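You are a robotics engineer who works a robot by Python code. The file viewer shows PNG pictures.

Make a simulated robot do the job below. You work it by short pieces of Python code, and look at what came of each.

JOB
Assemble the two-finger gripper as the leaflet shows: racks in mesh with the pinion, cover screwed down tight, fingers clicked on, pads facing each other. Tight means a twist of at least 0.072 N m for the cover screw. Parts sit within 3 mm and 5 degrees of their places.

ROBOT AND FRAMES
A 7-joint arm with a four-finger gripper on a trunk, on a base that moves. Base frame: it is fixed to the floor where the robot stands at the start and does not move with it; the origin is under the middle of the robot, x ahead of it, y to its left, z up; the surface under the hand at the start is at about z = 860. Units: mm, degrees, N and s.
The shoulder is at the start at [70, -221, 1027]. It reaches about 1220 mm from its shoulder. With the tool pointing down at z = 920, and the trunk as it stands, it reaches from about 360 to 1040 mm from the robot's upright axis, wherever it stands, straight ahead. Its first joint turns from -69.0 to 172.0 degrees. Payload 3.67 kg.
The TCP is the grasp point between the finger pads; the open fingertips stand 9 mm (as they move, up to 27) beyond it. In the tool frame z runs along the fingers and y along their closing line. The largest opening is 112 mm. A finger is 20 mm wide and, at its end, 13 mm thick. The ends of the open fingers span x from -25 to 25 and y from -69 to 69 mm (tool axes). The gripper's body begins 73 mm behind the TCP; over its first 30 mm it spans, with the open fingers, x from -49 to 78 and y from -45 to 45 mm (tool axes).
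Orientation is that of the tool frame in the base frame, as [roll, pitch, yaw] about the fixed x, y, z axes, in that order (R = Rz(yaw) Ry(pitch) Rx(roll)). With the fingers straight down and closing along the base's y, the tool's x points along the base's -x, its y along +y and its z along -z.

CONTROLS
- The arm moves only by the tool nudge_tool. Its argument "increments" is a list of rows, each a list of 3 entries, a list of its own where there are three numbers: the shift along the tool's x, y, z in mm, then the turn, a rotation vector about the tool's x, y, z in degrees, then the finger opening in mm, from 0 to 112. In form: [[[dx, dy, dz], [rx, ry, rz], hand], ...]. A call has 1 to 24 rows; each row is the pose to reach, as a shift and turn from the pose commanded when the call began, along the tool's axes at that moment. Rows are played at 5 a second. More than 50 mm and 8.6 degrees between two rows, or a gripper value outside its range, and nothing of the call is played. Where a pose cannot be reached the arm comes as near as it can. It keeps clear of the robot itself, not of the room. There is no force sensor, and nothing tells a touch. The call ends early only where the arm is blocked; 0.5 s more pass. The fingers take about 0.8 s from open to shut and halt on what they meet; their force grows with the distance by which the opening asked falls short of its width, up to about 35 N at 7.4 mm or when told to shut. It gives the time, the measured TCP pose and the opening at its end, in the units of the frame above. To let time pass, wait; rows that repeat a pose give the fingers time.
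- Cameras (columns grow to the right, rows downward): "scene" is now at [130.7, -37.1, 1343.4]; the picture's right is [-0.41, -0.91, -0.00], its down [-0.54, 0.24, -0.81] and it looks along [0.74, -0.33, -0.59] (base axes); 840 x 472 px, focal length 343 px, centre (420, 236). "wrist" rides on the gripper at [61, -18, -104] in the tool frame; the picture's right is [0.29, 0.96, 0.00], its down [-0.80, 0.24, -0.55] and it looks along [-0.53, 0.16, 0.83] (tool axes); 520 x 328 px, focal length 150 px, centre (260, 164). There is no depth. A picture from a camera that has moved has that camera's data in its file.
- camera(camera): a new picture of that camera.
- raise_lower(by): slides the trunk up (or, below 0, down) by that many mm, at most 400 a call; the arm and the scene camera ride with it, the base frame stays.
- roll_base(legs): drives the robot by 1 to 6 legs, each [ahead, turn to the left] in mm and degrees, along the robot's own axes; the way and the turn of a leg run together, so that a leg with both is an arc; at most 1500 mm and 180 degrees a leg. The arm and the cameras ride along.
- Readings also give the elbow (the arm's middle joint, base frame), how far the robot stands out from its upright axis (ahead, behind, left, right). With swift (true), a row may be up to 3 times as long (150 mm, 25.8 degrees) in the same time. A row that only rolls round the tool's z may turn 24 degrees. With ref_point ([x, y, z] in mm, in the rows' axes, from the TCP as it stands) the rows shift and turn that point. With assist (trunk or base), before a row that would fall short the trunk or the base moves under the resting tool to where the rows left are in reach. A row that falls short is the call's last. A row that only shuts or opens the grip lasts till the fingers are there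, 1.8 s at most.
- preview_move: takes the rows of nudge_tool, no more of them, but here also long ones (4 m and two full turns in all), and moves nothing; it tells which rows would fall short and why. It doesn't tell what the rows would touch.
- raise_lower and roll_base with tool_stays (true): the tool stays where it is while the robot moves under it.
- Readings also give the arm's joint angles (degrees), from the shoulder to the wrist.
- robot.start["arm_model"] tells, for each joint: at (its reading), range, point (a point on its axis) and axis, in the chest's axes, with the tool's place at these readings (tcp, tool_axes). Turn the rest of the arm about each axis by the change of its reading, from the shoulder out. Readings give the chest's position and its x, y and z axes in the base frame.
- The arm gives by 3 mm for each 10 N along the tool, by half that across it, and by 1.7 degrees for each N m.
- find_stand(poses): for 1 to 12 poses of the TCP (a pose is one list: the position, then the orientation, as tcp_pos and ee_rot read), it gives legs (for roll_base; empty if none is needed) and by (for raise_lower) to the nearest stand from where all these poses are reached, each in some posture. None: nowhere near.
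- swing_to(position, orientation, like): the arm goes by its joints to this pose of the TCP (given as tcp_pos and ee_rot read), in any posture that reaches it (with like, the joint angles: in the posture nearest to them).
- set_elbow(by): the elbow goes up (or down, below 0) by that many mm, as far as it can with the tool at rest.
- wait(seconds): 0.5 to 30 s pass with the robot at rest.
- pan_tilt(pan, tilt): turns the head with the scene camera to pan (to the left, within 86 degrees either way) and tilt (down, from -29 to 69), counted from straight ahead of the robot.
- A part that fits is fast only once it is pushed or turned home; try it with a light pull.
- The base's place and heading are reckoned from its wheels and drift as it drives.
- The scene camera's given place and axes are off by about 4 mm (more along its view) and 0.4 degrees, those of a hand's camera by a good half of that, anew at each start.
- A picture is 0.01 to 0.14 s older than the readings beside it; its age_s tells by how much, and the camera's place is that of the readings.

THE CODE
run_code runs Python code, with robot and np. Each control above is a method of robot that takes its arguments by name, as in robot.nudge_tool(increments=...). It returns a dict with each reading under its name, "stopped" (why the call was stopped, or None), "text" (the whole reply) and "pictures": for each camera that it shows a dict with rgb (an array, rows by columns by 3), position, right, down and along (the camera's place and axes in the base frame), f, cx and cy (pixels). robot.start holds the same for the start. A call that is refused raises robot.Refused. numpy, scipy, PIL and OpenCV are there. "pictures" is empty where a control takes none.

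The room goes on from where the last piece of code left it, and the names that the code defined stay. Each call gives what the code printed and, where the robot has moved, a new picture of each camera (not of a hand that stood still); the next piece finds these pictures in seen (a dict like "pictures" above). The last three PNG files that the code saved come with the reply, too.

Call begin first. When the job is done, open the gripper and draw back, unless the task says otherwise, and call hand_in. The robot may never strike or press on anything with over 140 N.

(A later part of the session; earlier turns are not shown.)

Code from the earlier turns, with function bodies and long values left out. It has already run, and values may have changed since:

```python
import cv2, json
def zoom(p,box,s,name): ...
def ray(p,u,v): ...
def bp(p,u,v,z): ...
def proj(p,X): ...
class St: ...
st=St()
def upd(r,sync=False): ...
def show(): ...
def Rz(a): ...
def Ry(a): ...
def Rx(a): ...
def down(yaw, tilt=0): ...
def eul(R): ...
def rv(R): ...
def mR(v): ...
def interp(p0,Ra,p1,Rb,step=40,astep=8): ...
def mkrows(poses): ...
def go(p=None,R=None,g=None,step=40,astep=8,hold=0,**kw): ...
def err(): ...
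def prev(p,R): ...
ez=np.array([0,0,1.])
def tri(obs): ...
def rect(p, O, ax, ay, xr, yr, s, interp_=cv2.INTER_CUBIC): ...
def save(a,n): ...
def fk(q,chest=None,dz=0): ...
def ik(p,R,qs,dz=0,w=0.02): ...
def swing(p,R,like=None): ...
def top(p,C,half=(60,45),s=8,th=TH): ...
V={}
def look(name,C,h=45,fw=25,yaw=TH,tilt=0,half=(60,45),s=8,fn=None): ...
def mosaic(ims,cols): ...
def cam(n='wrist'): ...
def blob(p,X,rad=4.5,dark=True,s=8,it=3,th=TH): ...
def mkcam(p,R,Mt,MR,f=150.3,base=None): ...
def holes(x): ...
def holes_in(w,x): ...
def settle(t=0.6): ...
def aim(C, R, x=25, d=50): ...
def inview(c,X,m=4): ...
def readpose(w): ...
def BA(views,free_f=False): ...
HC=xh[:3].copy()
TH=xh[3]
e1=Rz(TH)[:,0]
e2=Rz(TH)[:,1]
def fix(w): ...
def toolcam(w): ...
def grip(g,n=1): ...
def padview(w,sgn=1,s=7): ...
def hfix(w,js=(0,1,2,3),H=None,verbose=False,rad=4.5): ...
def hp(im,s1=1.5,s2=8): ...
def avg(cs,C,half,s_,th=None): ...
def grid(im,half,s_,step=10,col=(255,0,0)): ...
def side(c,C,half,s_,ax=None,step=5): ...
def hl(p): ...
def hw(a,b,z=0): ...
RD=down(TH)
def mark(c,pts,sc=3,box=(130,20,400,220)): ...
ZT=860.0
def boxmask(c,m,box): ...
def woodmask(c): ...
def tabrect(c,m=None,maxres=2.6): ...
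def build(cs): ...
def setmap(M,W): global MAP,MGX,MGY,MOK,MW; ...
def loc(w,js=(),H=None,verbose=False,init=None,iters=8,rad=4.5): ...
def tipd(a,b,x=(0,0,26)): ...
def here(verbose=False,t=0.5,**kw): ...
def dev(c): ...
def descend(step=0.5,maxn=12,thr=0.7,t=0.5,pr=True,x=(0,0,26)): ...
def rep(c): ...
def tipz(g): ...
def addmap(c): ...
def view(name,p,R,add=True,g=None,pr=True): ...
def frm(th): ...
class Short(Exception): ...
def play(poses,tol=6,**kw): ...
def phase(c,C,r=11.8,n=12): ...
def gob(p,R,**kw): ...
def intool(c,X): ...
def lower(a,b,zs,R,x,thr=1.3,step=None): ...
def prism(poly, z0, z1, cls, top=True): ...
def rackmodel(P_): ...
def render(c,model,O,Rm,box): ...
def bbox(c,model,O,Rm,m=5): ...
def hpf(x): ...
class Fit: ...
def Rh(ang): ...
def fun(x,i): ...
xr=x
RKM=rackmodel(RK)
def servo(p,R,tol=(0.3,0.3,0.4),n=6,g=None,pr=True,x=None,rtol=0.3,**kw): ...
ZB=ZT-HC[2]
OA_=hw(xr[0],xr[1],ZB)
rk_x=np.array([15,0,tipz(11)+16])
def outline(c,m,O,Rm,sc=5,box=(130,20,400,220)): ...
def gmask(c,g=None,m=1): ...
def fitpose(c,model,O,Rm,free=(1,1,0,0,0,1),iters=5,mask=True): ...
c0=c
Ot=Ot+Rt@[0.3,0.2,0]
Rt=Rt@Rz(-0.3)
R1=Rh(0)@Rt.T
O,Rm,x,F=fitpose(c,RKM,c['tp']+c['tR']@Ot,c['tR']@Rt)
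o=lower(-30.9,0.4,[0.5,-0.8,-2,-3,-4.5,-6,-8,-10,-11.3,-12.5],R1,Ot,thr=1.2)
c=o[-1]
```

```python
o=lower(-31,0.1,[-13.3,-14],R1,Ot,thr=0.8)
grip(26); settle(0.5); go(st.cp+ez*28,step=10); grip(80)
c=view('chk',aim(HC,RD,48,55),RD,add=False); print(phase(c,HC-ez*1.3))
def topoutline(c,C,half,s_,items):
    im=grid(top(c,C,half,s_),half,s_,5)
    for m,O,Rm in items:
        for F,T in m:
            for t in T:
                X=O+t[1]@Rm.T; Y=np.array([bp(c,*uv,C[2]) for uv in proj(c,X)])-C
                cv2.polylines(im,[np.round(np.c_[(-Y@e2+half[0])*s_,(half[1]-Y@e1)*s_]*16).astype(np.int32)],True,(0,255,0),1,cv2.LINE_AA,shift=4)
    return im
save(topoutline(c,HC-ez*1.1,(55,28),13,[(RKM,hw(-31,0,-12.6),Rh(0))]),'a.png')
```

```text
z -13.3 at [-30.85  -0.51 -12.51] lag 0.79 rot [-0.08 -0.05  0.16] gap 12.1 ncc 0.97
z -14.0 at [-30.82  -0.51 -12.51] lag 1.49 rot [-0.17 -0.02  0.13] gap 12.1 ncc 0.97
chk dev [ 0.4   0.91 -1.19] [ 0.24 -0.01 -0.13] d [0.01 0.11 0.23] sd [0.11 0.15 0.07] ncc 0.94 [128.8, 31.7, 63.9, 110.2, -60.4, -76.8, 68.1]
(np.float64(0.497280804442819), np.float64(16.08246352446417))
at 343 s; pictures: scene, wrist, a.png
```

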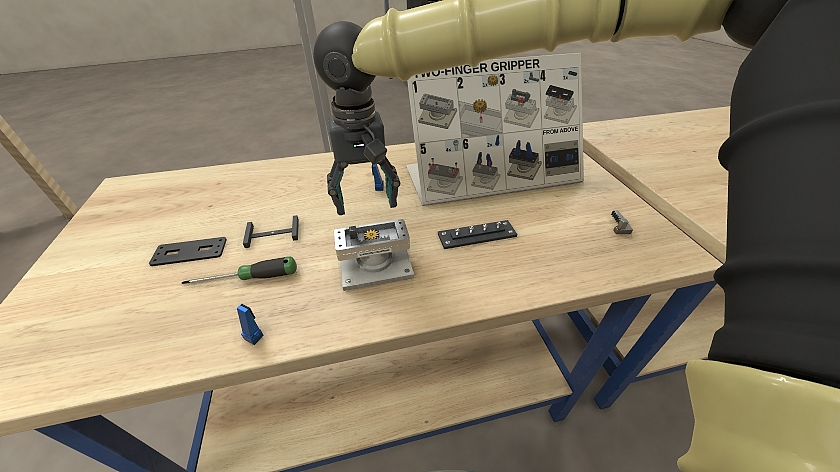

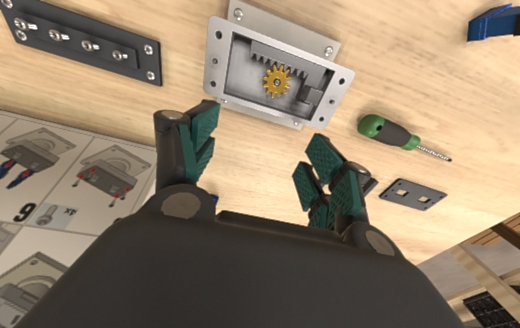

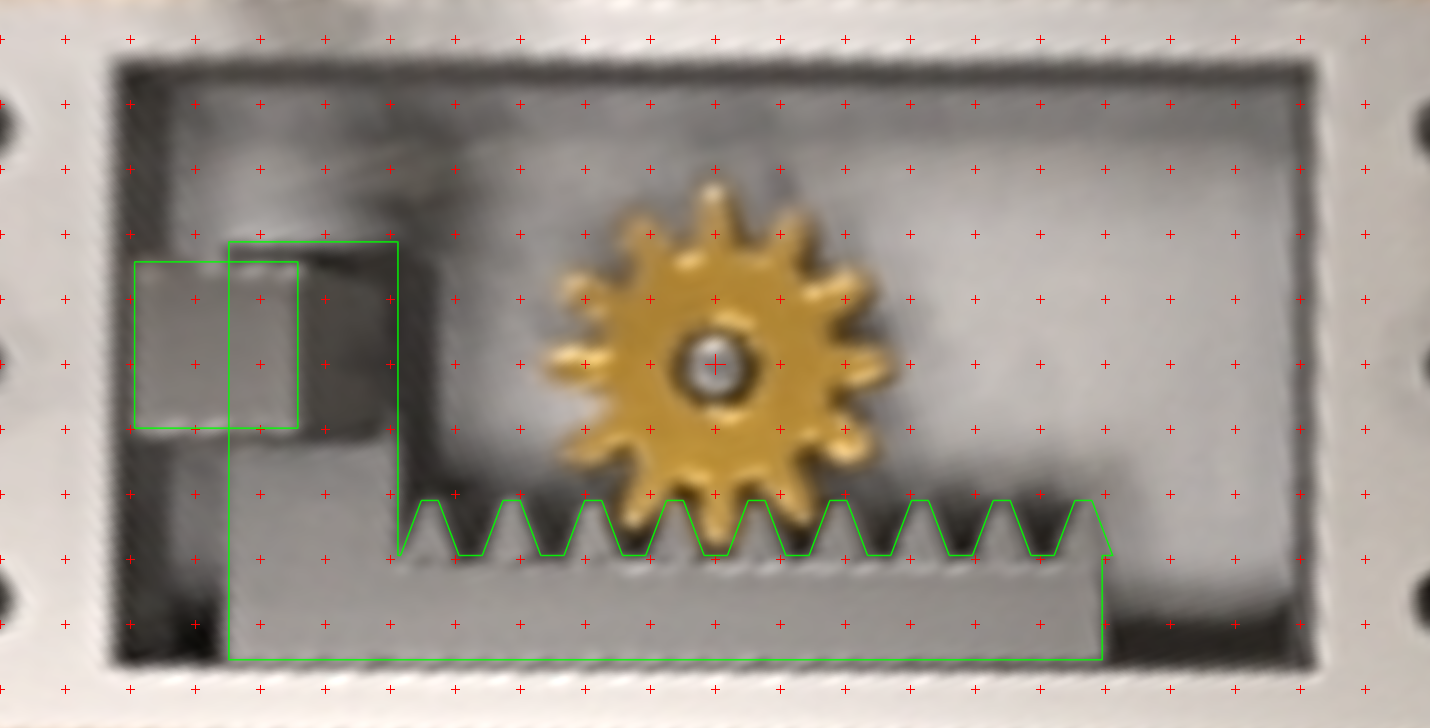

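```python
go(hw(0,0,75),RD,g=30); go(hw(400,-40,50),RD)
OB_=hw(xr[3],xr[4],ZB); RB_=down(TH+xr[5])
gob(OB_+ez*45-RB_@rk_x,RB_)
c=servo(OB_+ez*22,RB_,x=rk_x,tol=(0.7,0.7,1),g=30)
O,Rm,x,F=fitpose(c,RKM,OB_,Rh(xr[5])); print(x,F.sd)
c=servo(OB_,RB_,x=rk_x,step=8,tol=(.4,.4,.5)); show()
save(outline(c,RKM,OB_,Rh(xr[5])),'a.png')
```

```text
servo 0 [-0.75 -2.44  0.06] [0.16 0.16 0.01] ncc 0.88
 servo 1 [ 0.28 -1.21  0.38] [0.18 0.17 0.  ] ncc 0.89
 servo 2 [-0.06 -0.82 -0.24] [ 0.14  0.17 -0.01] ncc 0.89
 servo 3 [-0.07 -0.82 -0.22] [ 0.14  0.16 -0.  ] ncc 0.88
 servo 4 [-0.07 -0.83 -0.24] [ 0.15  0.17 -0.01] ncc 0.88
 servo 5 [-0.33 -0.4   0.14] [ 0.14  0.17 -0.01] ncc 0.89
[ 0.09 -0.09  0.    0.    0.    0.41] [0.03 0.04 0.06]
 servo 0 [1.2  0.53 0.45] [ 0.15  0.13 -0.01] ncc 0.87
 servo 1 [ 0.67  0.01 -0.11] [ 0.18  0.18 -0.  ] ncc 0.86
 servo 2 [-0.08 -0.14  0.66] [ 0.14  0.16 -0.01] ncc 0.87
 servo 3 [-0.32  0.29  0.06] [ 0.15  0.16 -0.01] ncc 0.87
t 359.4 tcp [580.3, -705.1, 901.9] rot [179.8, 0.1, -115.9] gap 30.0 q [139.1, 85.7, 50.1, 114.8, -83.0, -96.9, -49.7] elbow [109.9, -790.0, 1063.5] chest [159.7, -42.2, 1028.5]
at 359 s; pictures: scene, wrist, a.png
```

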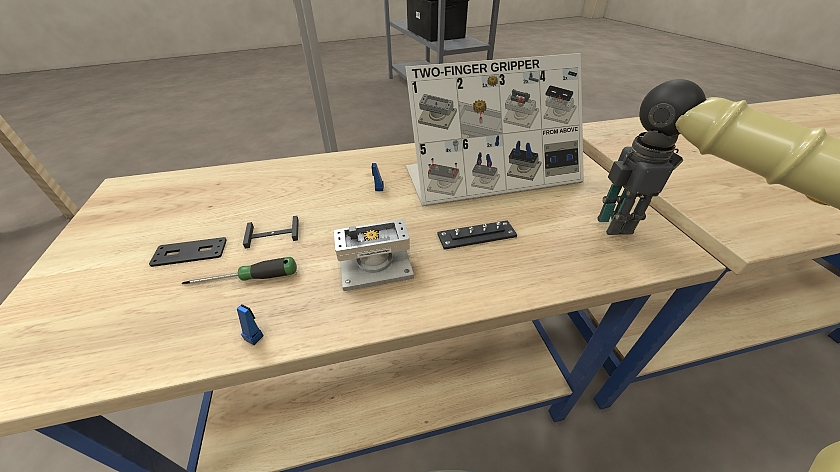

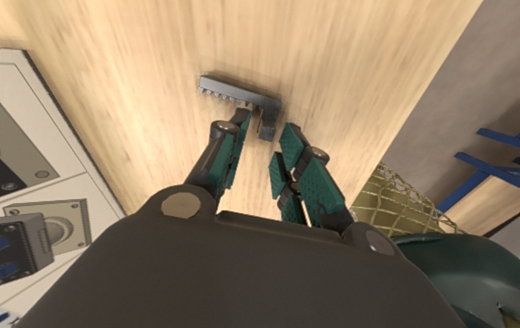

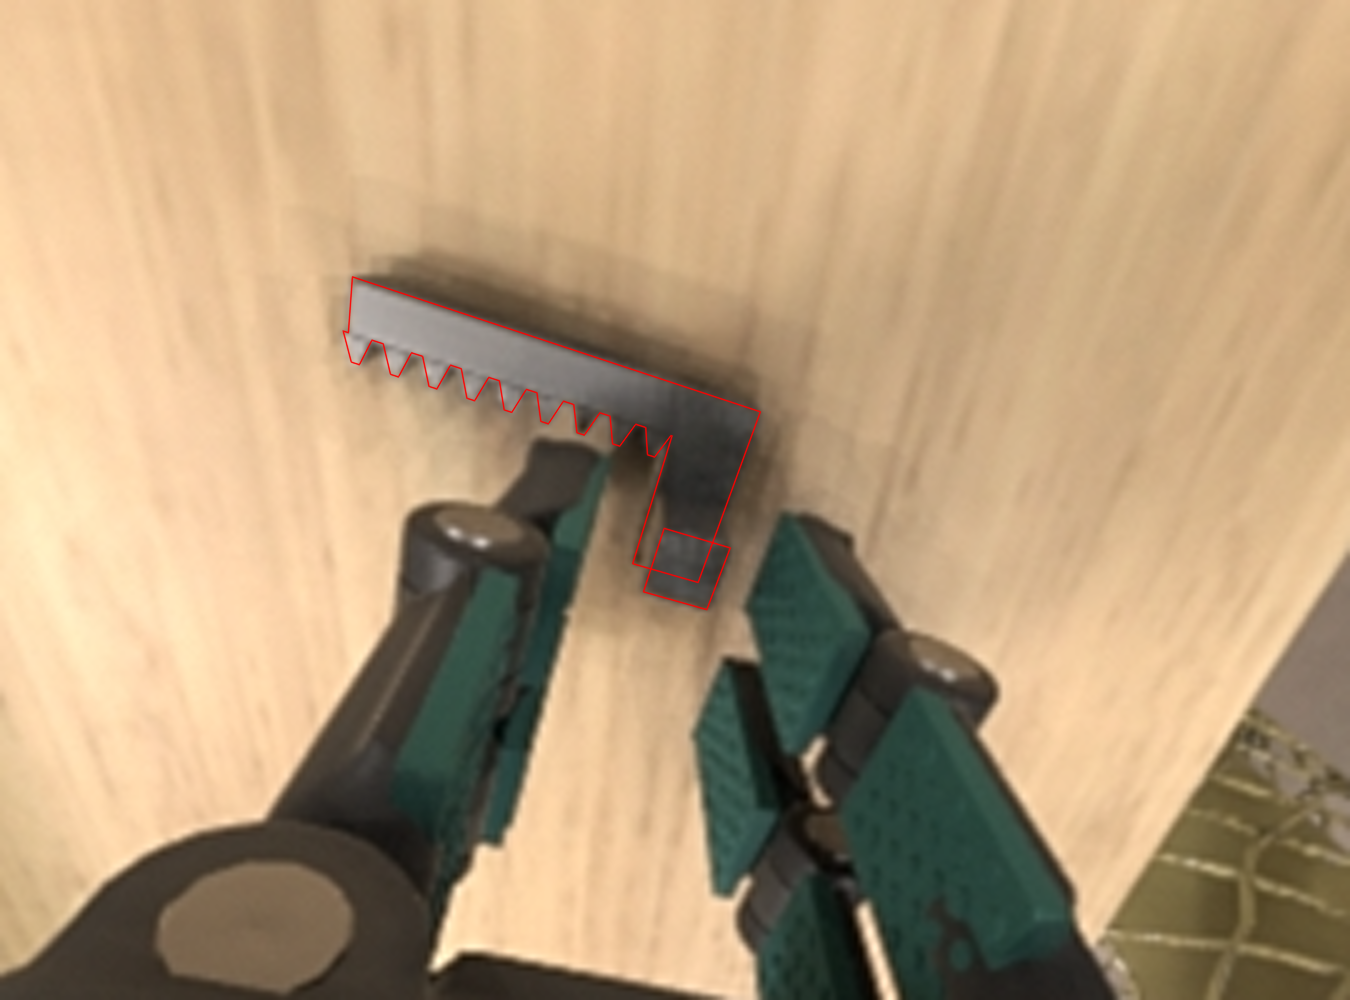

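```python
grip(0); c=here(); print('gap',st.gap)
O,Rm,x,F=fitpose(c,RKM,OB_,Rh(xr[5])); Ot=intool(c,O); Rt=c['tR'].T@Rm; print(x,Ot,eul(Rt))
go(st.cp+ez*30,step=8); c=here()
O,Rm,x,F=fitpose(c,RKM,c['tp']+c['tR']@Ot,c['tR']@Rt); Ot=intool(c,O); Rt=c['tR'].T@Rm; print(x,Ot,eul(Rt))
go(hw(480,-50,70)); go(hw(200,-40,80),down(TH+110)); R2=Rh(180)@Rt.T
gob(hw(30.9,-0.25,38)-R2@Ot,R2); show()
c=servo(hw(30.9,-0.25,10),R2,x=Ot,tol=(.5,.5,.8))
c=servo(hw(30.9,-0.25,2.5),R2,x=Ot,tol=(.35,.35,.7),n=6)
save(outline(c,RKM,c['tp']+c['tR']@Ot,c['tR']@Rt,8,(170,60,320,180)),'a.png')
```

```text
gap 11.8
[-0.14 -0.55  0.    0.    0.    0.5 ] [15.85 -0.32 42.77] [179.86   0.25 -90.51]
[-0.12  0.14  0.    0.    0.   -0.09] [15.72 -0.2  42.77] [179.86   0.25 -90.42]
t 368.8 tcp [712.9, -252.1, 1017.4] rot [179.9, 0.2, -14.9] gap 11.8 q [124.7, 39.5, 75.4, 118.0, -62.6, -85.6, -105.0] elbow [446.0, -650.5, 1260.7] chest [159.8, -41.3, 1027.2]
 servo 0 [-0.12  0.78  0.38] [ 0.18  0.11 -0.13] ncc 0.96
 servo 1 [-0.11  0.8   0.36] [ 0.18  0.11 -0.12] ncc 0.95
 servo 2 [ 0.1   0.07 -0.26] [ 0.19  0.13 -0.12] ncc 0.95
 servo 0 [-0.84  0.69 -0.4 ] [ 0.16  0.15 -0.12] ncc 0.95
 servo 1 [ 0.71 -0.03 -0.73] [ 0.19  0.14 -0.12] ncc 0.95
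 servo 2 [ 0.08  0.4  -0.32] [ 0.18  0.14 -0.12] ncc 0.96
 servo 3 [ 0.1   0.41 -0.34] [ 0.18  0.14 -0.12] ncc 0.95
 servo 4 [ 0.31 -0.36  0.07] [ 0.19  0.13 -0.12] ncc 0.95
 servo 5 [-0.35  0.09  0.43] [ 0.18  0.14 -0.12] ncc 0.96
at 378 s; pictures: scene, wrist, a.png
```

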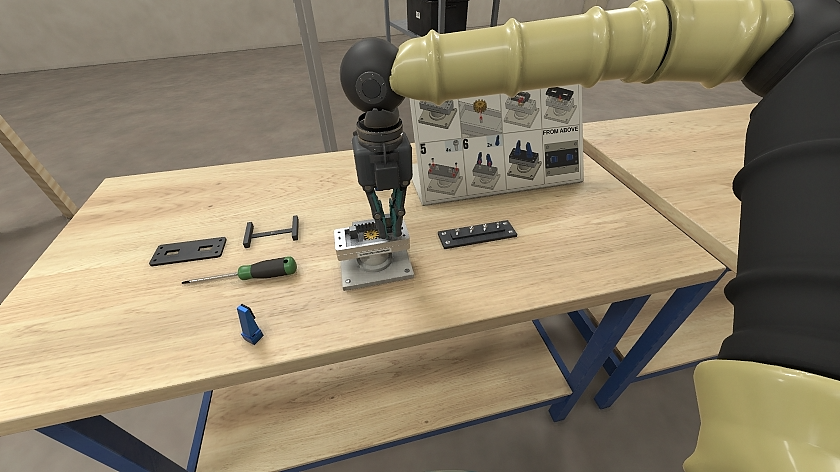

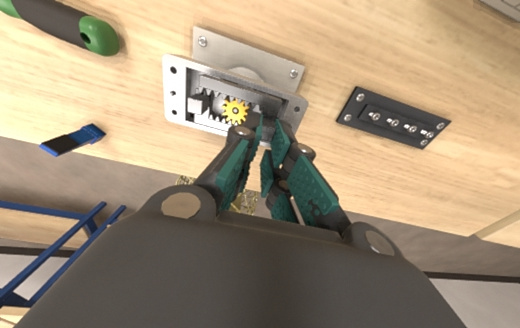

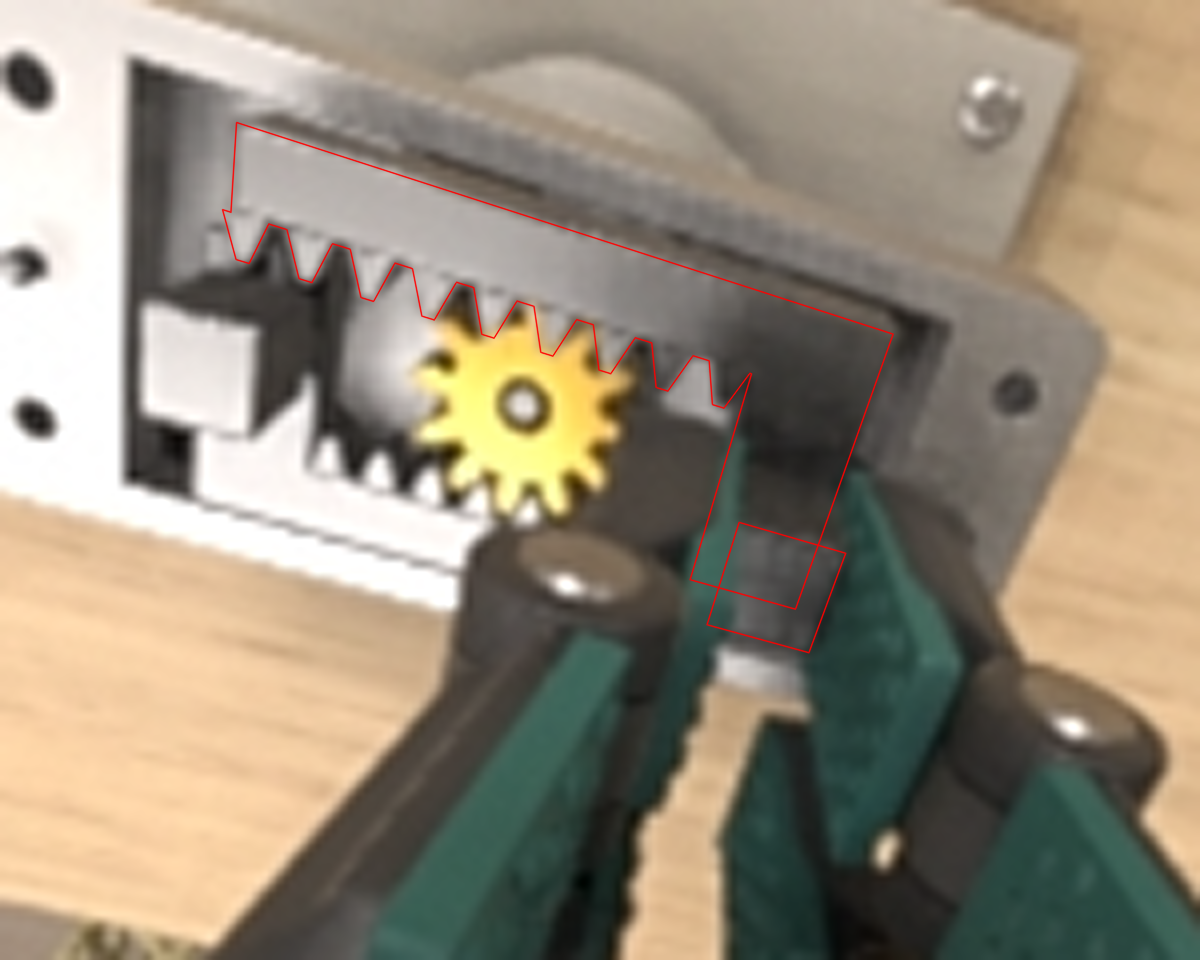

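```python
o=lower(30.9,-0.3,[1,-0.3,-1.5,-3,-4.5,-6,-8,-10,-11.5,-12.7,-13.7],R2,Ot,thr=1.2)
c=o[-1]; save(outline(c,RKM,c['tp']+c['tR']@Ot,c['tR']@Rt,8,(170,60,320,180)),'a.png')
```

```text
z 1.0 at [31.04 -0.01  1.3 ] lag 0.30 rot [-0.17  0.16 -0.12] gap 11.8 ncc 0.96
z -0.3 at [31.18 -0.73 -0.34] lag -0.04 rot [-0.18  0.15 -0.12] gap 11.8 ncc 0.95
z -1.5 at [31.68 -0.55 -1.97] lag -0.47 rot [-0.18  0.16 -0.12] gap 11.8 ncc 0.96
z -3.0 at [31.03 -0.86 -3.21] lag -0.21 rot [-0.18  0.15 -0.12] gap 11.8 ncc 0.95
z -4.5 at [30.66 -0.27 -4.11] lag 0.39 rot [-0.18  0.16 -0.12] gap 11.8 ncc 0.95
z -6.0 at [31.11 -0.1  -5.78] lag 0.22 rot [-0.22  0.15 -0.09] gap 11.8 ncc 0.95
z -8.0 at [31.51 -0.07 -7.43] lag 0.57 rot [-0.23  0.16 -0.05] gap 11.8 ncc 0.95
z -10.0 at [ 31.17  -0.02 -10.3 ] lag -0.30 rot [-0.23  0.17 -0.02] gap 11.8 ncc 0.95
z -11.5 at [ 31.54  -0.01 -10.85] lag 0.65 rot [-0.22  0.19 -0.01] gap 11.8 ncc 0.95
z -12.7 at [ 31.95  -0.02 -12.48] lag 0.22 rot [-0.23  0.16 -0.02] gap 11.8 ncc 0.95
z -13.7 at [ 31.4    0.04 -12.65] lag 1.05 rot [-0.14  0.29 -0.  ] gap 11.8 ncc 0.95
at 389 s; pictures: scene, wrist, a.png
```

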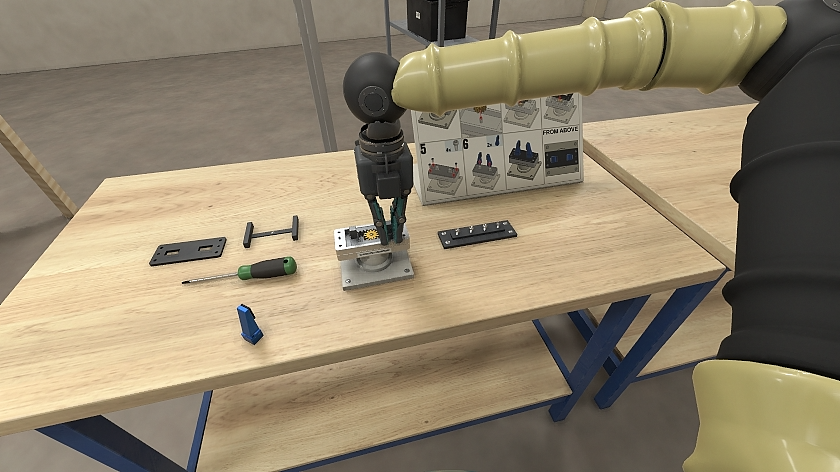

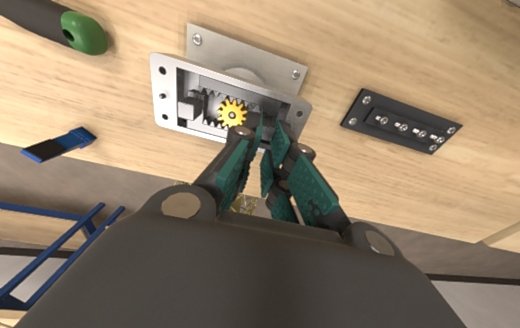

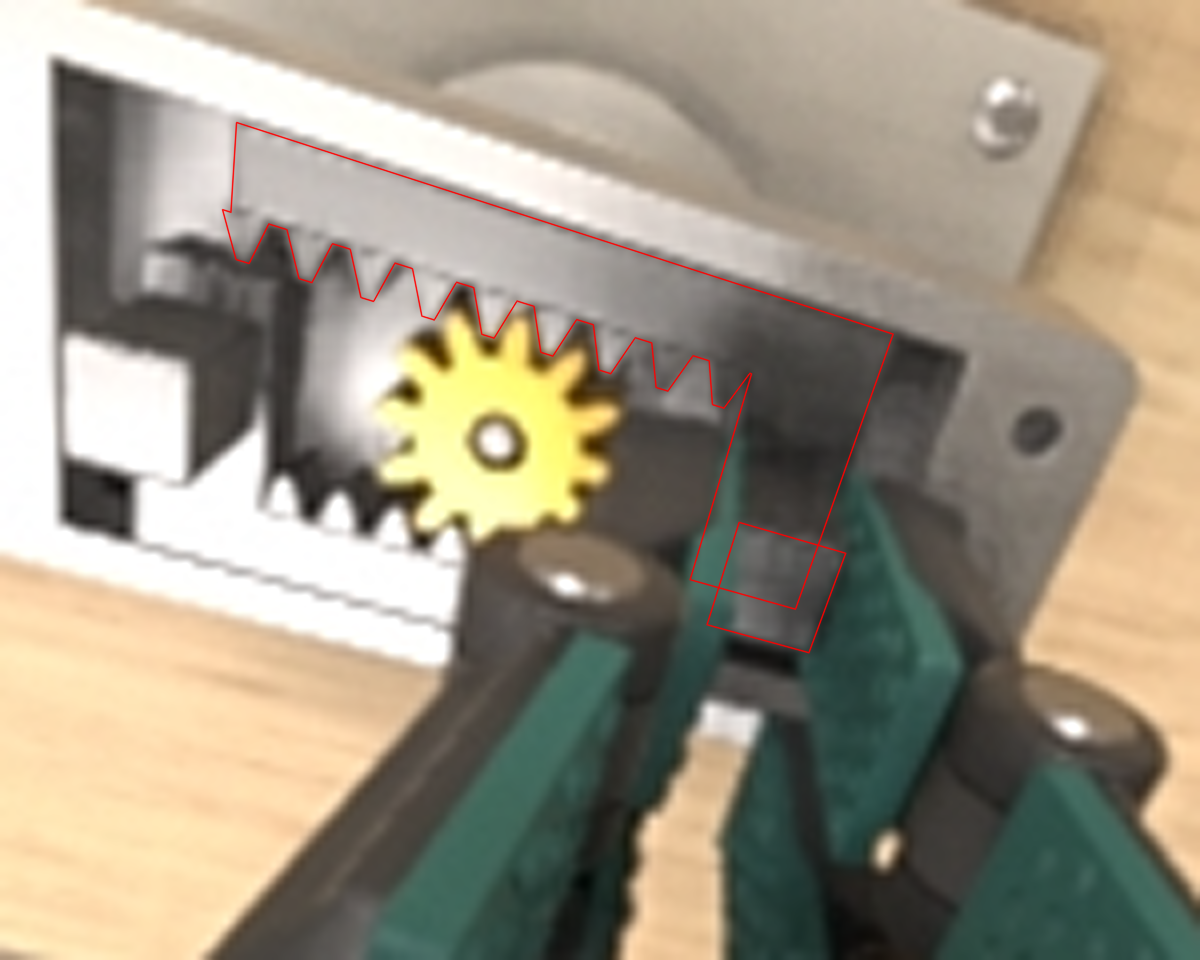

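```python
grip(26); settle(0.5); go(st.cp+ez*35,step=10); go(hw(0,20,75),down(TH+90),g=90)
c=view('chk',aim(HC,RD,48,60),RD,add=False); print(phase(c,HC-ez*1.3))
save(topoutline(c,HC-ez*1.1,(55,28),13,[(RKM,hw(-31,0,-12.6),Rh(0)),(RKM,hw(31,0,-12.6),Rh(180))]),'a.png')
grip(112); print(hl([921,84,864]))
for a,b,z in [(-120,30,60),(-220,20,30),(-260,120,20),(-350,120,10)]:
    view('map',hw(a,b,z),RD)
CC=hw(-352,110,-72)
for yaw,tilt,roll,x,d in [(0,0,0,40,60),(0,25,0,20,60),(0,0,20,25,70),(45,0,0,25,60),(90,0,0,30,70)]:
    R=down(TH+yaw,tilt)@Rx(roll); view('cv',aim(CC,R,x,d),R)
save(mosaic([grid(top(c,CC,(80,45),4.4),(80,45),4.4) for c in V['cv']]+[grid(avg(V['cv'],CC,(80,45),4.4),(80,45),4.4)],2),'b.png')
```

```text
chk dev [ 0.33 -1.98 -1.49] [-0.02 -0.1  -0.31] d [ 0.45 -0.26  0.41] sd [0.12 0.14 0.07] ncc 0.92 [143.7, 22.6, 45.2, 110.2, -45.5, -63.8, 57.4]
(np.float64(0.3537958950971341), np.float64(15.882221842435781))
[-347.9   105.17  -72.24]
map dev [-0.32 -2.62 -0.65] [-0.02 -0.08 -0.31] d [ 0.32 -0.15 -0.13] sd [0.15 0.14 0.1 ] ncc 0.89 [141.6, 11.9, 50.9, 105.8, -41.3, -62.4, 63.7]
map dev [ 0.05 -2.36 -1.21] [-0.02 -0.07 -0.29] d [-0.41 -0.05  0.48] sd [0.12 0.12 0.1 ] ncc 0.94 [138.3, 2.0, 53.7, 100.2, -39.6, -60.1, 68.1]
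map dev [-0.65 -0.87 -0.87] [ 0.14  0.02 -0.3 ] d [0.94 0.07 0.26] sd [0.14 0.17 0.12] ncc 0.83 [130.2, -3.1, 52.8, 82.7, -40.0, -66.2, 61.4]
map dev [-1.5   0.02 -2.73] [ 0.12 -0.01 -0.3 ] d [ 0.15 -0.05 -0.01] sd [0.12 0.16 0.15] ncc 0.94 [126.8, -11.9, 54.4, 72.0, -38.5, -69.0, 62.5]
cv dev [-1.76  1.21 -2.81] [ 0.17  0.03 -0.28] d [-0.4  -0.59  0.82] sd [0.1  0.14 0.1 ] ncc 0.84 [123.5, -13.4, 52.6, 67.0, -38.8, -69.4, 59.8]
cv dev [ 0.35  1.39 -1.78] [ 0.33 -0.07 -0.43] d [-0.17 -0.23  0.25] sd [0.1  0.19 0.13] ncc 0.92 [129.7, -10.1, 58.2, 88.8, -72.3, -57.7, 90.4]
cv dev [ 0.24  0.69 -2.37] [ 0.35  0.1  -0.25] d [ 0.   -0.41  0.55] sd [0.1  0.15 0.11] ncc 0.94 [117.3, -21.7, 58.6, 53.8, -52.8, -93.8, 63.9]
cv dev [ 0.44  0.25 -1.29] [ 0.23  0.17 -0.39] d [0.21 0.3  0.43] sd [0.09 0.12 0.07] ncc 0.88 [114.0, -8.4, 70.2, 69.1, -59.1, -78.3, 26.1]
cv dev [ 0.62 -0.04 -1.21] [ 0.22 -0.03 -0.16] d [-0.25  0.11 -0.17] sd [0.09 0.13 0.08] ncc 0.88 [111.3, -8.2, 75.9, 69.9, -64.3, -82.1, -15.6]
at 414 s; pictures: scene, wrist, a.png, b.png
```

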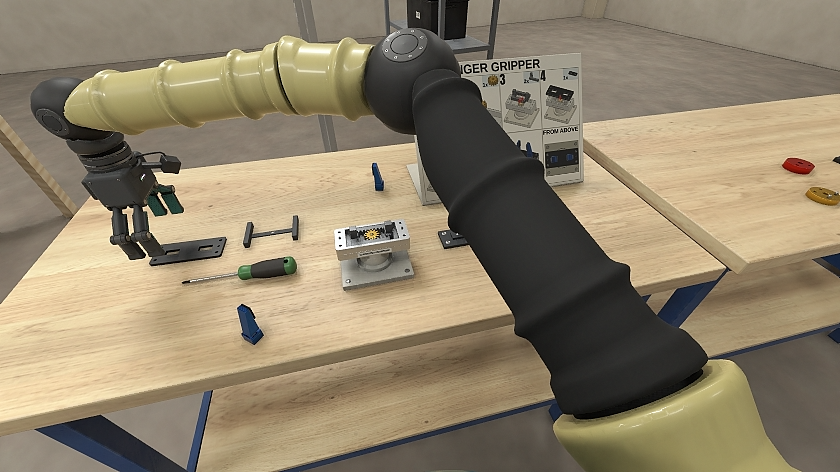

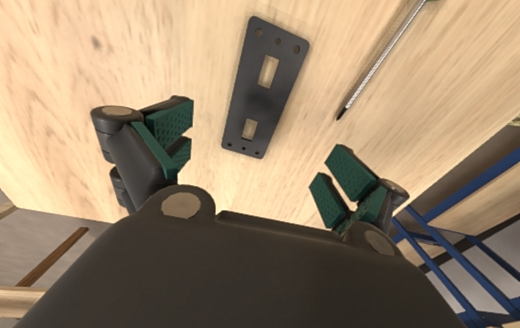

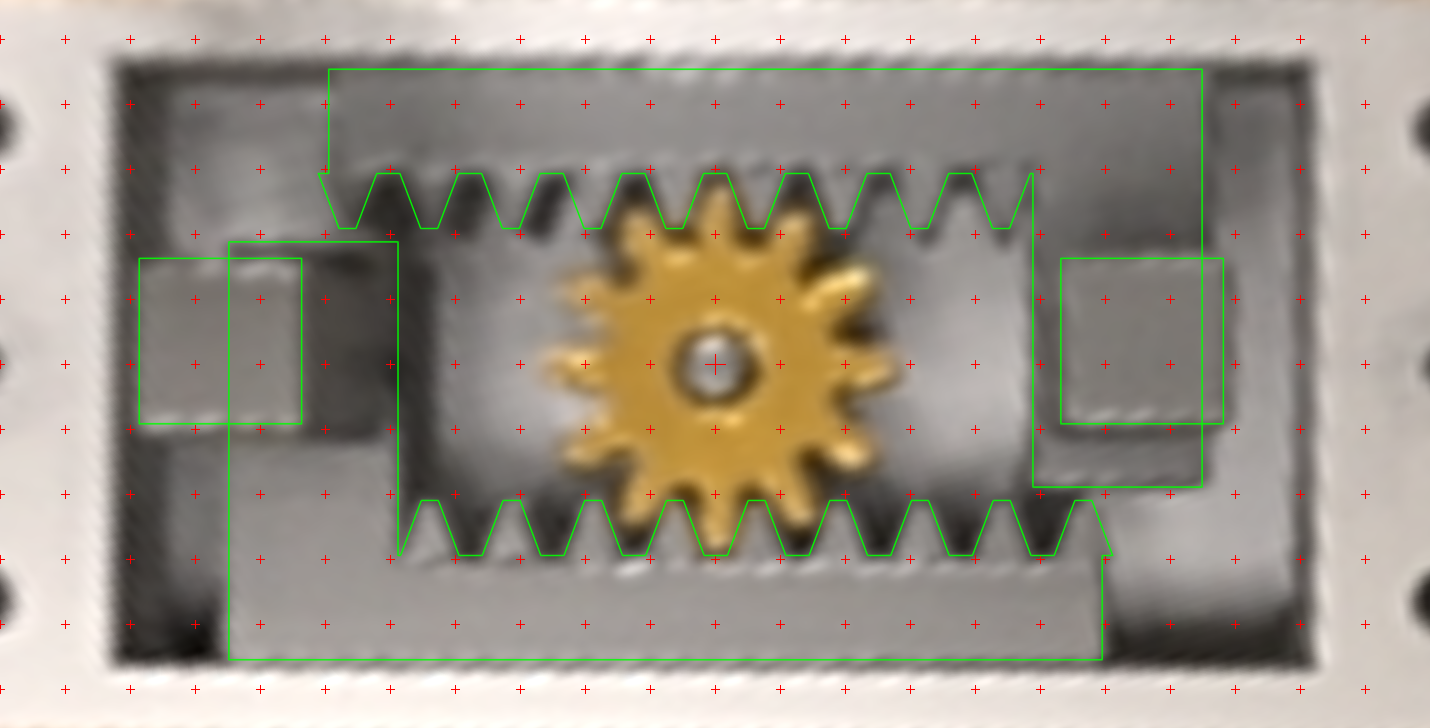

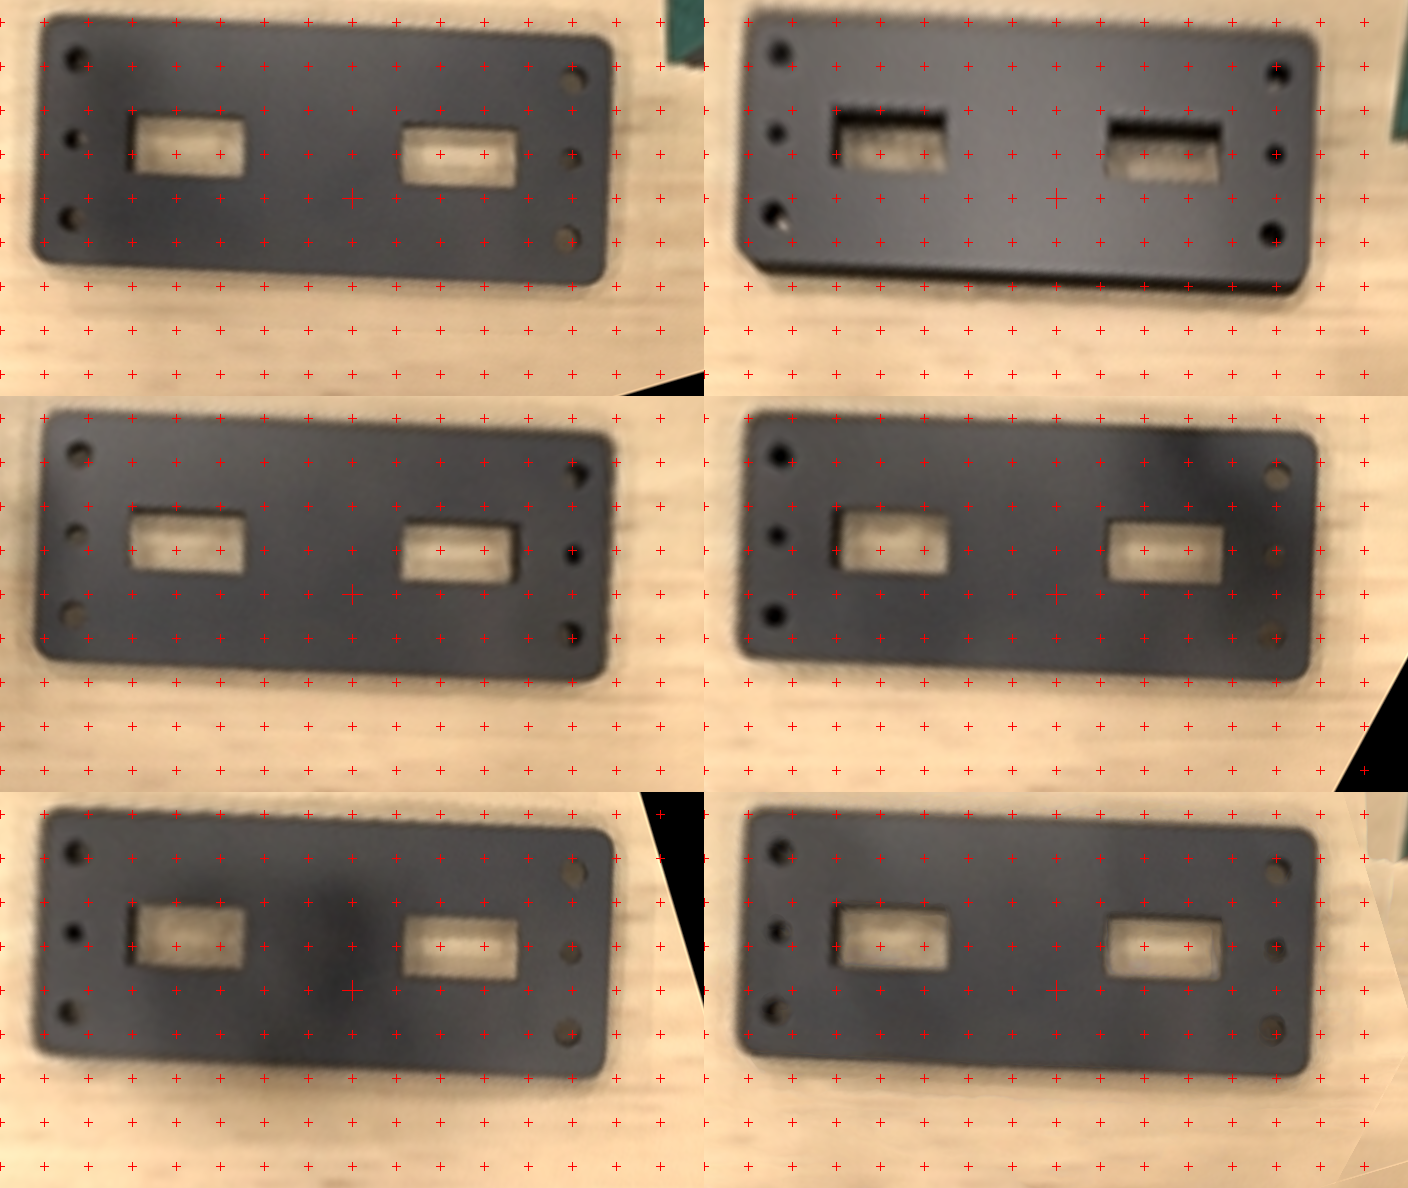

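```python
def covermodel(P_,o):
    L,W,T_,r,sc,sl,sw=P_; poly=[]
    for (cx,cy,a0) in [(L-r,-W+r,-90),(L-r,W-r,0),(-L+r,W-r,90),(-L+r,-W+r,180)]:
        poly+=[(cx+r*np.cos(np.radians(a0+a)),cy+r*np.sin(np.radians(a0+a))) for a in (0,22.5,45,67.5,90)]
    F,T=prism(poly,0,T_,'c'); F=[('cs',)+f[1:] for f in F]; k=(o[2]-T_)/o[2]
    def rc(x0,x1,y0,y1): return np.array([[x0,y0,T_],[x1,y0,T_],[x1,y1,T_],[x0,y1,T_]])
    for sgn in (-1,1):
        x0,x1,y0,y1=sgn*sc-sl,sgn*sc+sl,-sw,sw; T.append(('w',rc(x0,x1,y0,y1),ez)); pr=lambda v,j:o[j]+(v-o[j])*k
        T.append(('h%d'%sgn,rc(max(x0,pr(x0,0)),min(x1,pr(x1,0)),max(y0,pr(y0,1)),min(y1,pr(y1,1))),ez))
    return [(F,T)]
cs=V['cv']
def fun(x,i):
    O=hw(x[0],x[1],ZB); Rm=Rh(x[2]); return covermodel(x[3:],Rm.T@(cs[i]['position']-O)),O,Rm
F=Fit(cs,fun,[gmask(c) for c in cs]); x0=np.r_[-358.5,121.2,-2.3,64,28,4.5,6,31,13,7]
x=F.run(x0,[.2]*3+[0]*7,3); xc=F.run(x,[.2]*10,6); print(xc,F.sd); CP=xc[3:].copy()
save(F.pic(3.5 and 3,3,(480,450)),'a.png')
```

```text
[-358.51  120.85   -2.2    64.84   28.29    5.52    5.84   31.06   13.14    6.79] [0.01 0.   0.01 0.01 0.   0.01 0.02 0.01 0.01 0.01]
at 414 s; pictures: a.png
```

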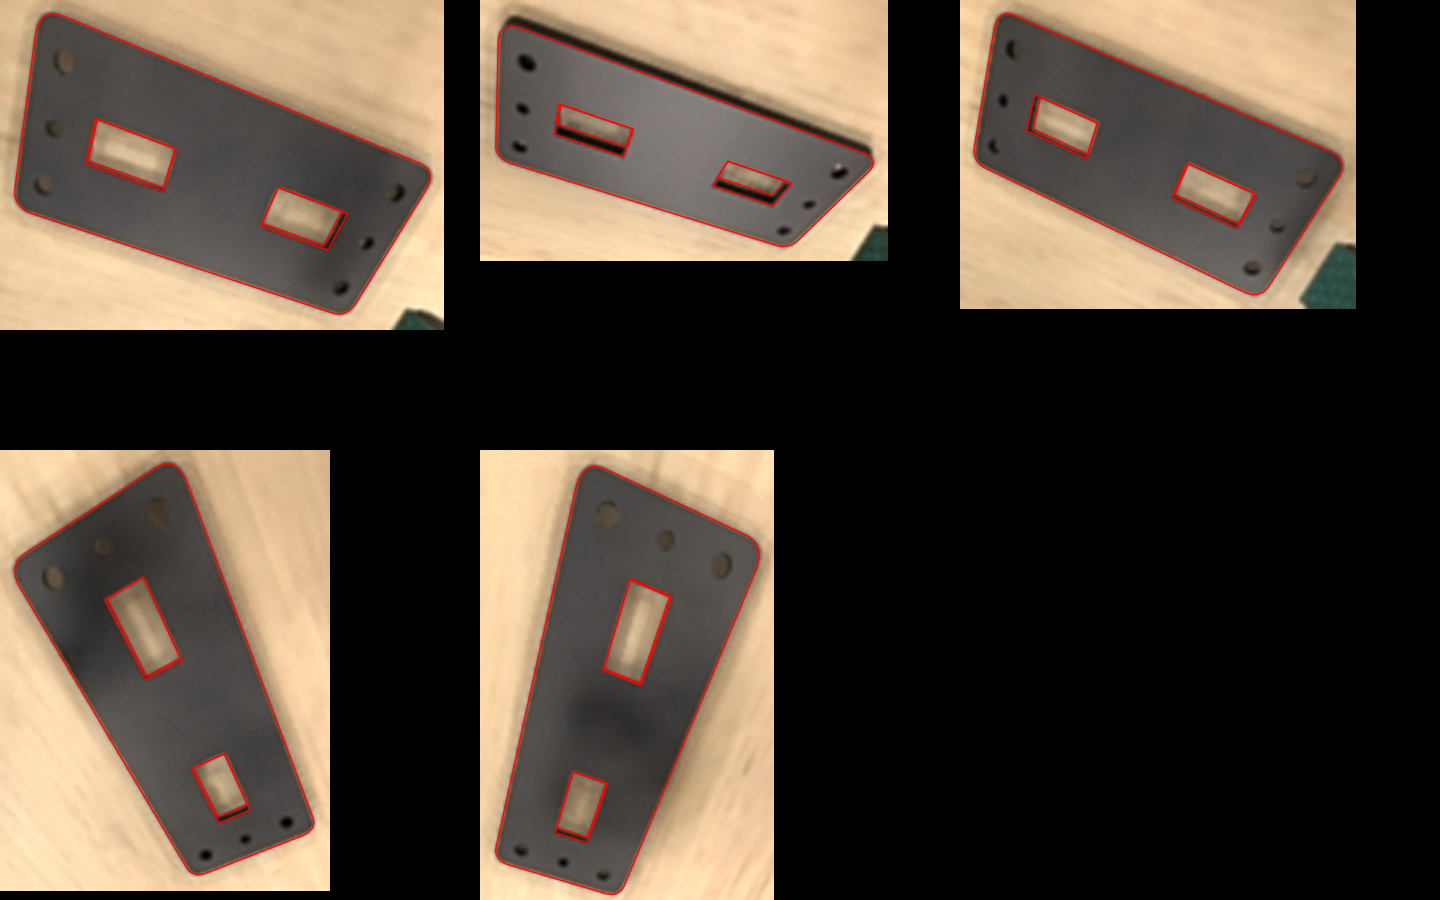

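```python
OC=hw(xc[0],xc[1],ZB); RC=down(TH+xc[2]+90); cx_=np.array([0,0,tipz(56)+0.8])
gob(OC+ez*35-RC@cx_,RC,g=70)
c=servo(OC+ez*8,RC,x=cx_,tol=(0.6,0.6,0.6))
c=servo(OC,RC,x=cx_,step=4,tol=(.5,.5,.3))
def fitcover(c,O,Rm,free=(1,1,0,0,0,1),iters=5):
    def fun(x,i):
        O2=O+Rm@x[:3]; R2=Rm@mR(x[3:]); return covermodel(CP,R2.T@(c['position']-O2)),O2,R2
    F=Fit([c],fun,[gmask(c)]); x=F.run(np.zeros(6),np.array(free)*[.2,.2,.4,.5,.5,.25],iters)
    m,O2,R2=fun(x,0); return O2,R2,x,F,m
O,Rm,x,F,m=fitcover(c,OC,Rh(xc[2])); print(x)
grip(45); c=here(); print('gap',st.gap,'tips above bench',c['tp'][2]-tipz(st.gap)-ZT)
O,Rm,x,F,m=fitcover(c,OC,Rh(xc[2])); Ot=intool(c,O); Rt=c['tR'].T@Rm; print(x,Ot,eul(Rt))
go(st.cp+ez*25,step=6); c=here(); print('gap',st.gap)
O,Rm,x,F,m=fitcover(c,c['tp']+c['tR']@Ot,c['tR']@Rt); print(x)
O,Rm,x,F,m=fitcover(c,c['tp']+c['tR']@Ot,c['tR']@Rt,free=(1,)*6,iters=7); print(x,F.sd)
save(outline(c,m,O,Rm),'a.png')
```

```text
servo 0 [0.2  0.98 1.03] [ 0.01  0.22 -0.09] ncc 0.92
 servo 1 [ 0.25  1.06 -0.11] [-0.    0.22 -0.08] ncc 0.92
 servo 2 [ 0.25  1.07 -0.06] [ 0.01  0.22 -0.08] ncc 0.92
 servo 3 [ 0.28  1.1  -0.08] [ 0.    0.22 -0.08] ncc 0.91
 servo 4 [ 0.06  0.33 -0.28] [ 0.02  0.22 -0.08] ncc 0.91
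 servo 0 [-0.12 -0.11  0.63] [ 0.02  0.23 -0.08] ncc 0.94
 servo 1 [-0.17  0.03 -0.61] [ 0.02  0.22 -0.1 ] ncc 0.90
 servo 2 [-0.13  0.05 -0.58] [ 0.02  0.23 -0.09] ncc 0.91
 servo 3 [-0.12  0.05 -0.59] [ 0.01  0.23 -0.08] ncc 0.93
 servo 4 [-0.07  0.23  0.2 ] [ 0.01  0.23 -0.08] ncc 0.91
[ 0.07 -0.03  0.    0.    0.   -0.01]
gap 56.8 tips above bench 1.1138130793837036
[ 0.09  0.46  0.    0.    0.   -0.07] [ 0.2  -0.13 27.21] [-179.73   -0.05    0.01]
gap 56.8
[ 0.02 -0.    0.    0.    0.    0.01]
[ 0.07 -0.01  0.07  0.88 -0.8   0.05] [0.02 0.02 0.06 0.25 0.1  0.02]
at 427 s; pictures: scene, wrist, a.png
```

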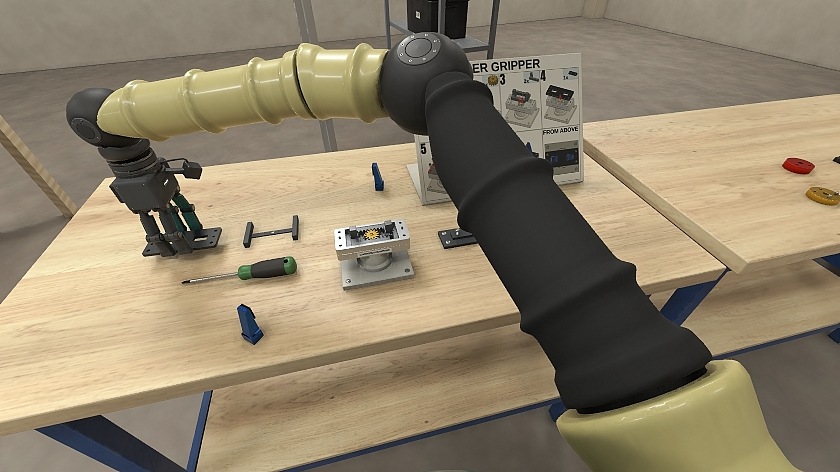

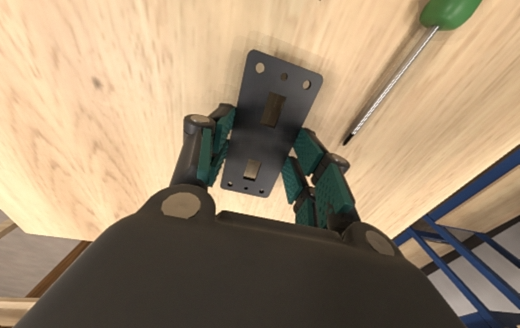

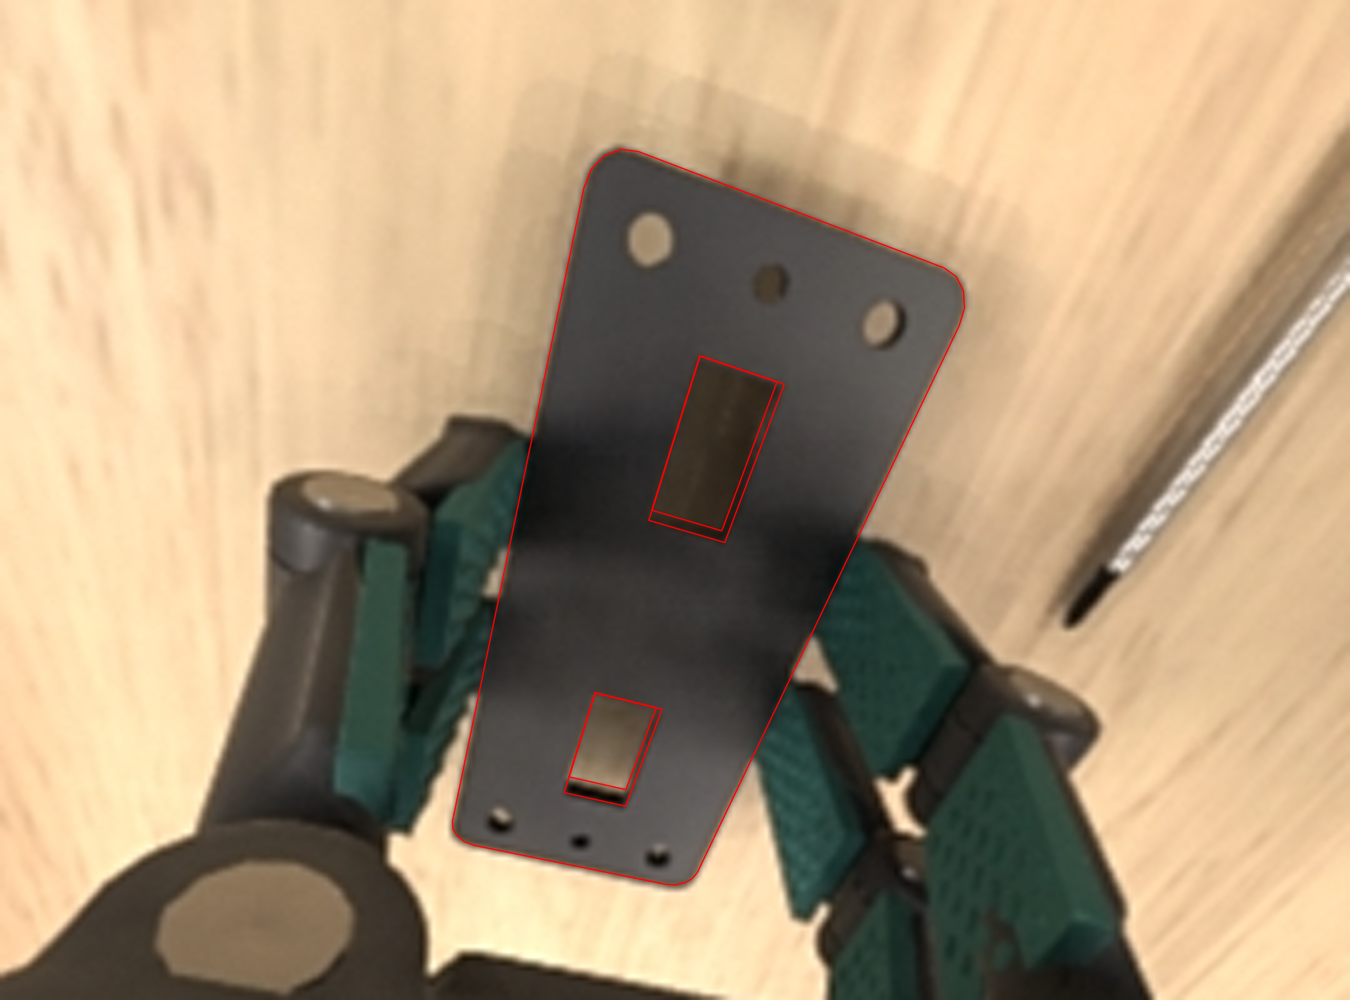

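```python
R3=Rh(0)@Rt.T
go(st.cp+ez*95,step=20); gob(hw(0,0,40)-R3@Ot,R3,step=25); show()
c=servo(hw(0,0,24),R3,x=Ot,tol=(.4,.3,.8),rtol=0.25)
O,Rm,x,F,m=fitcover(c,c['tp']+c['tR']@Ot,c['tR']@Rt); print(x)
o=lower(0,0,[21,19,17,14,11,8,6],R3,Ot,thr=1.3); c=o[-1]
save(outline(c,m,c['tp']+c['tR']@Ot,c['tR']@Rt),'a.png')
```

```text
t 432.2 tcp [730.3, -225.9, 1001.2] rot [179.8, -0.1, -104.1] gap 56.8 q [122.3, 36.1, 76.1, 116.1, -64.1, -84.5, -14.1] elbow [475.3, -634.7, 1256.3] chest [159.7, -41.6, 1026.9]
 servo 0 [-0.15 -2.05 -0.94] [-0.14 -0.04  0.22] ncc 0.97
 servo 1 [ 0.46 -0.71 -0.6 ] [-0.11 -0.03  0.22] ncc 0.95
 servo 2 [-0.2  -0.31 -0.13] [-0.1  -0.03 -0.27] ncc 0.95
 servo 3 [-0.19 -0.31 -0.16] [-0.1  -0.03 -0.28] ncc 0.95
 servo 4 [ 0.2  -0.07  0.27] [-0.08 -0.02  0.21] ncc 0.96
[-0.06 -0.05  0.    0.    0.    0.07]
z 21.0 at [ 0.25  0.33 21.82] lag 0.82 rot [ 0.04 -0.07  0.22] gap 56.8 ncc 0.96
z 19.0 at [ 0.53  0.54 20.33] lag 1.33 rot [ 0.03 -0.08  0.21] gap 56.8 ncc 0.96
at 439 s; pictures: scene, wrist, a.png
```

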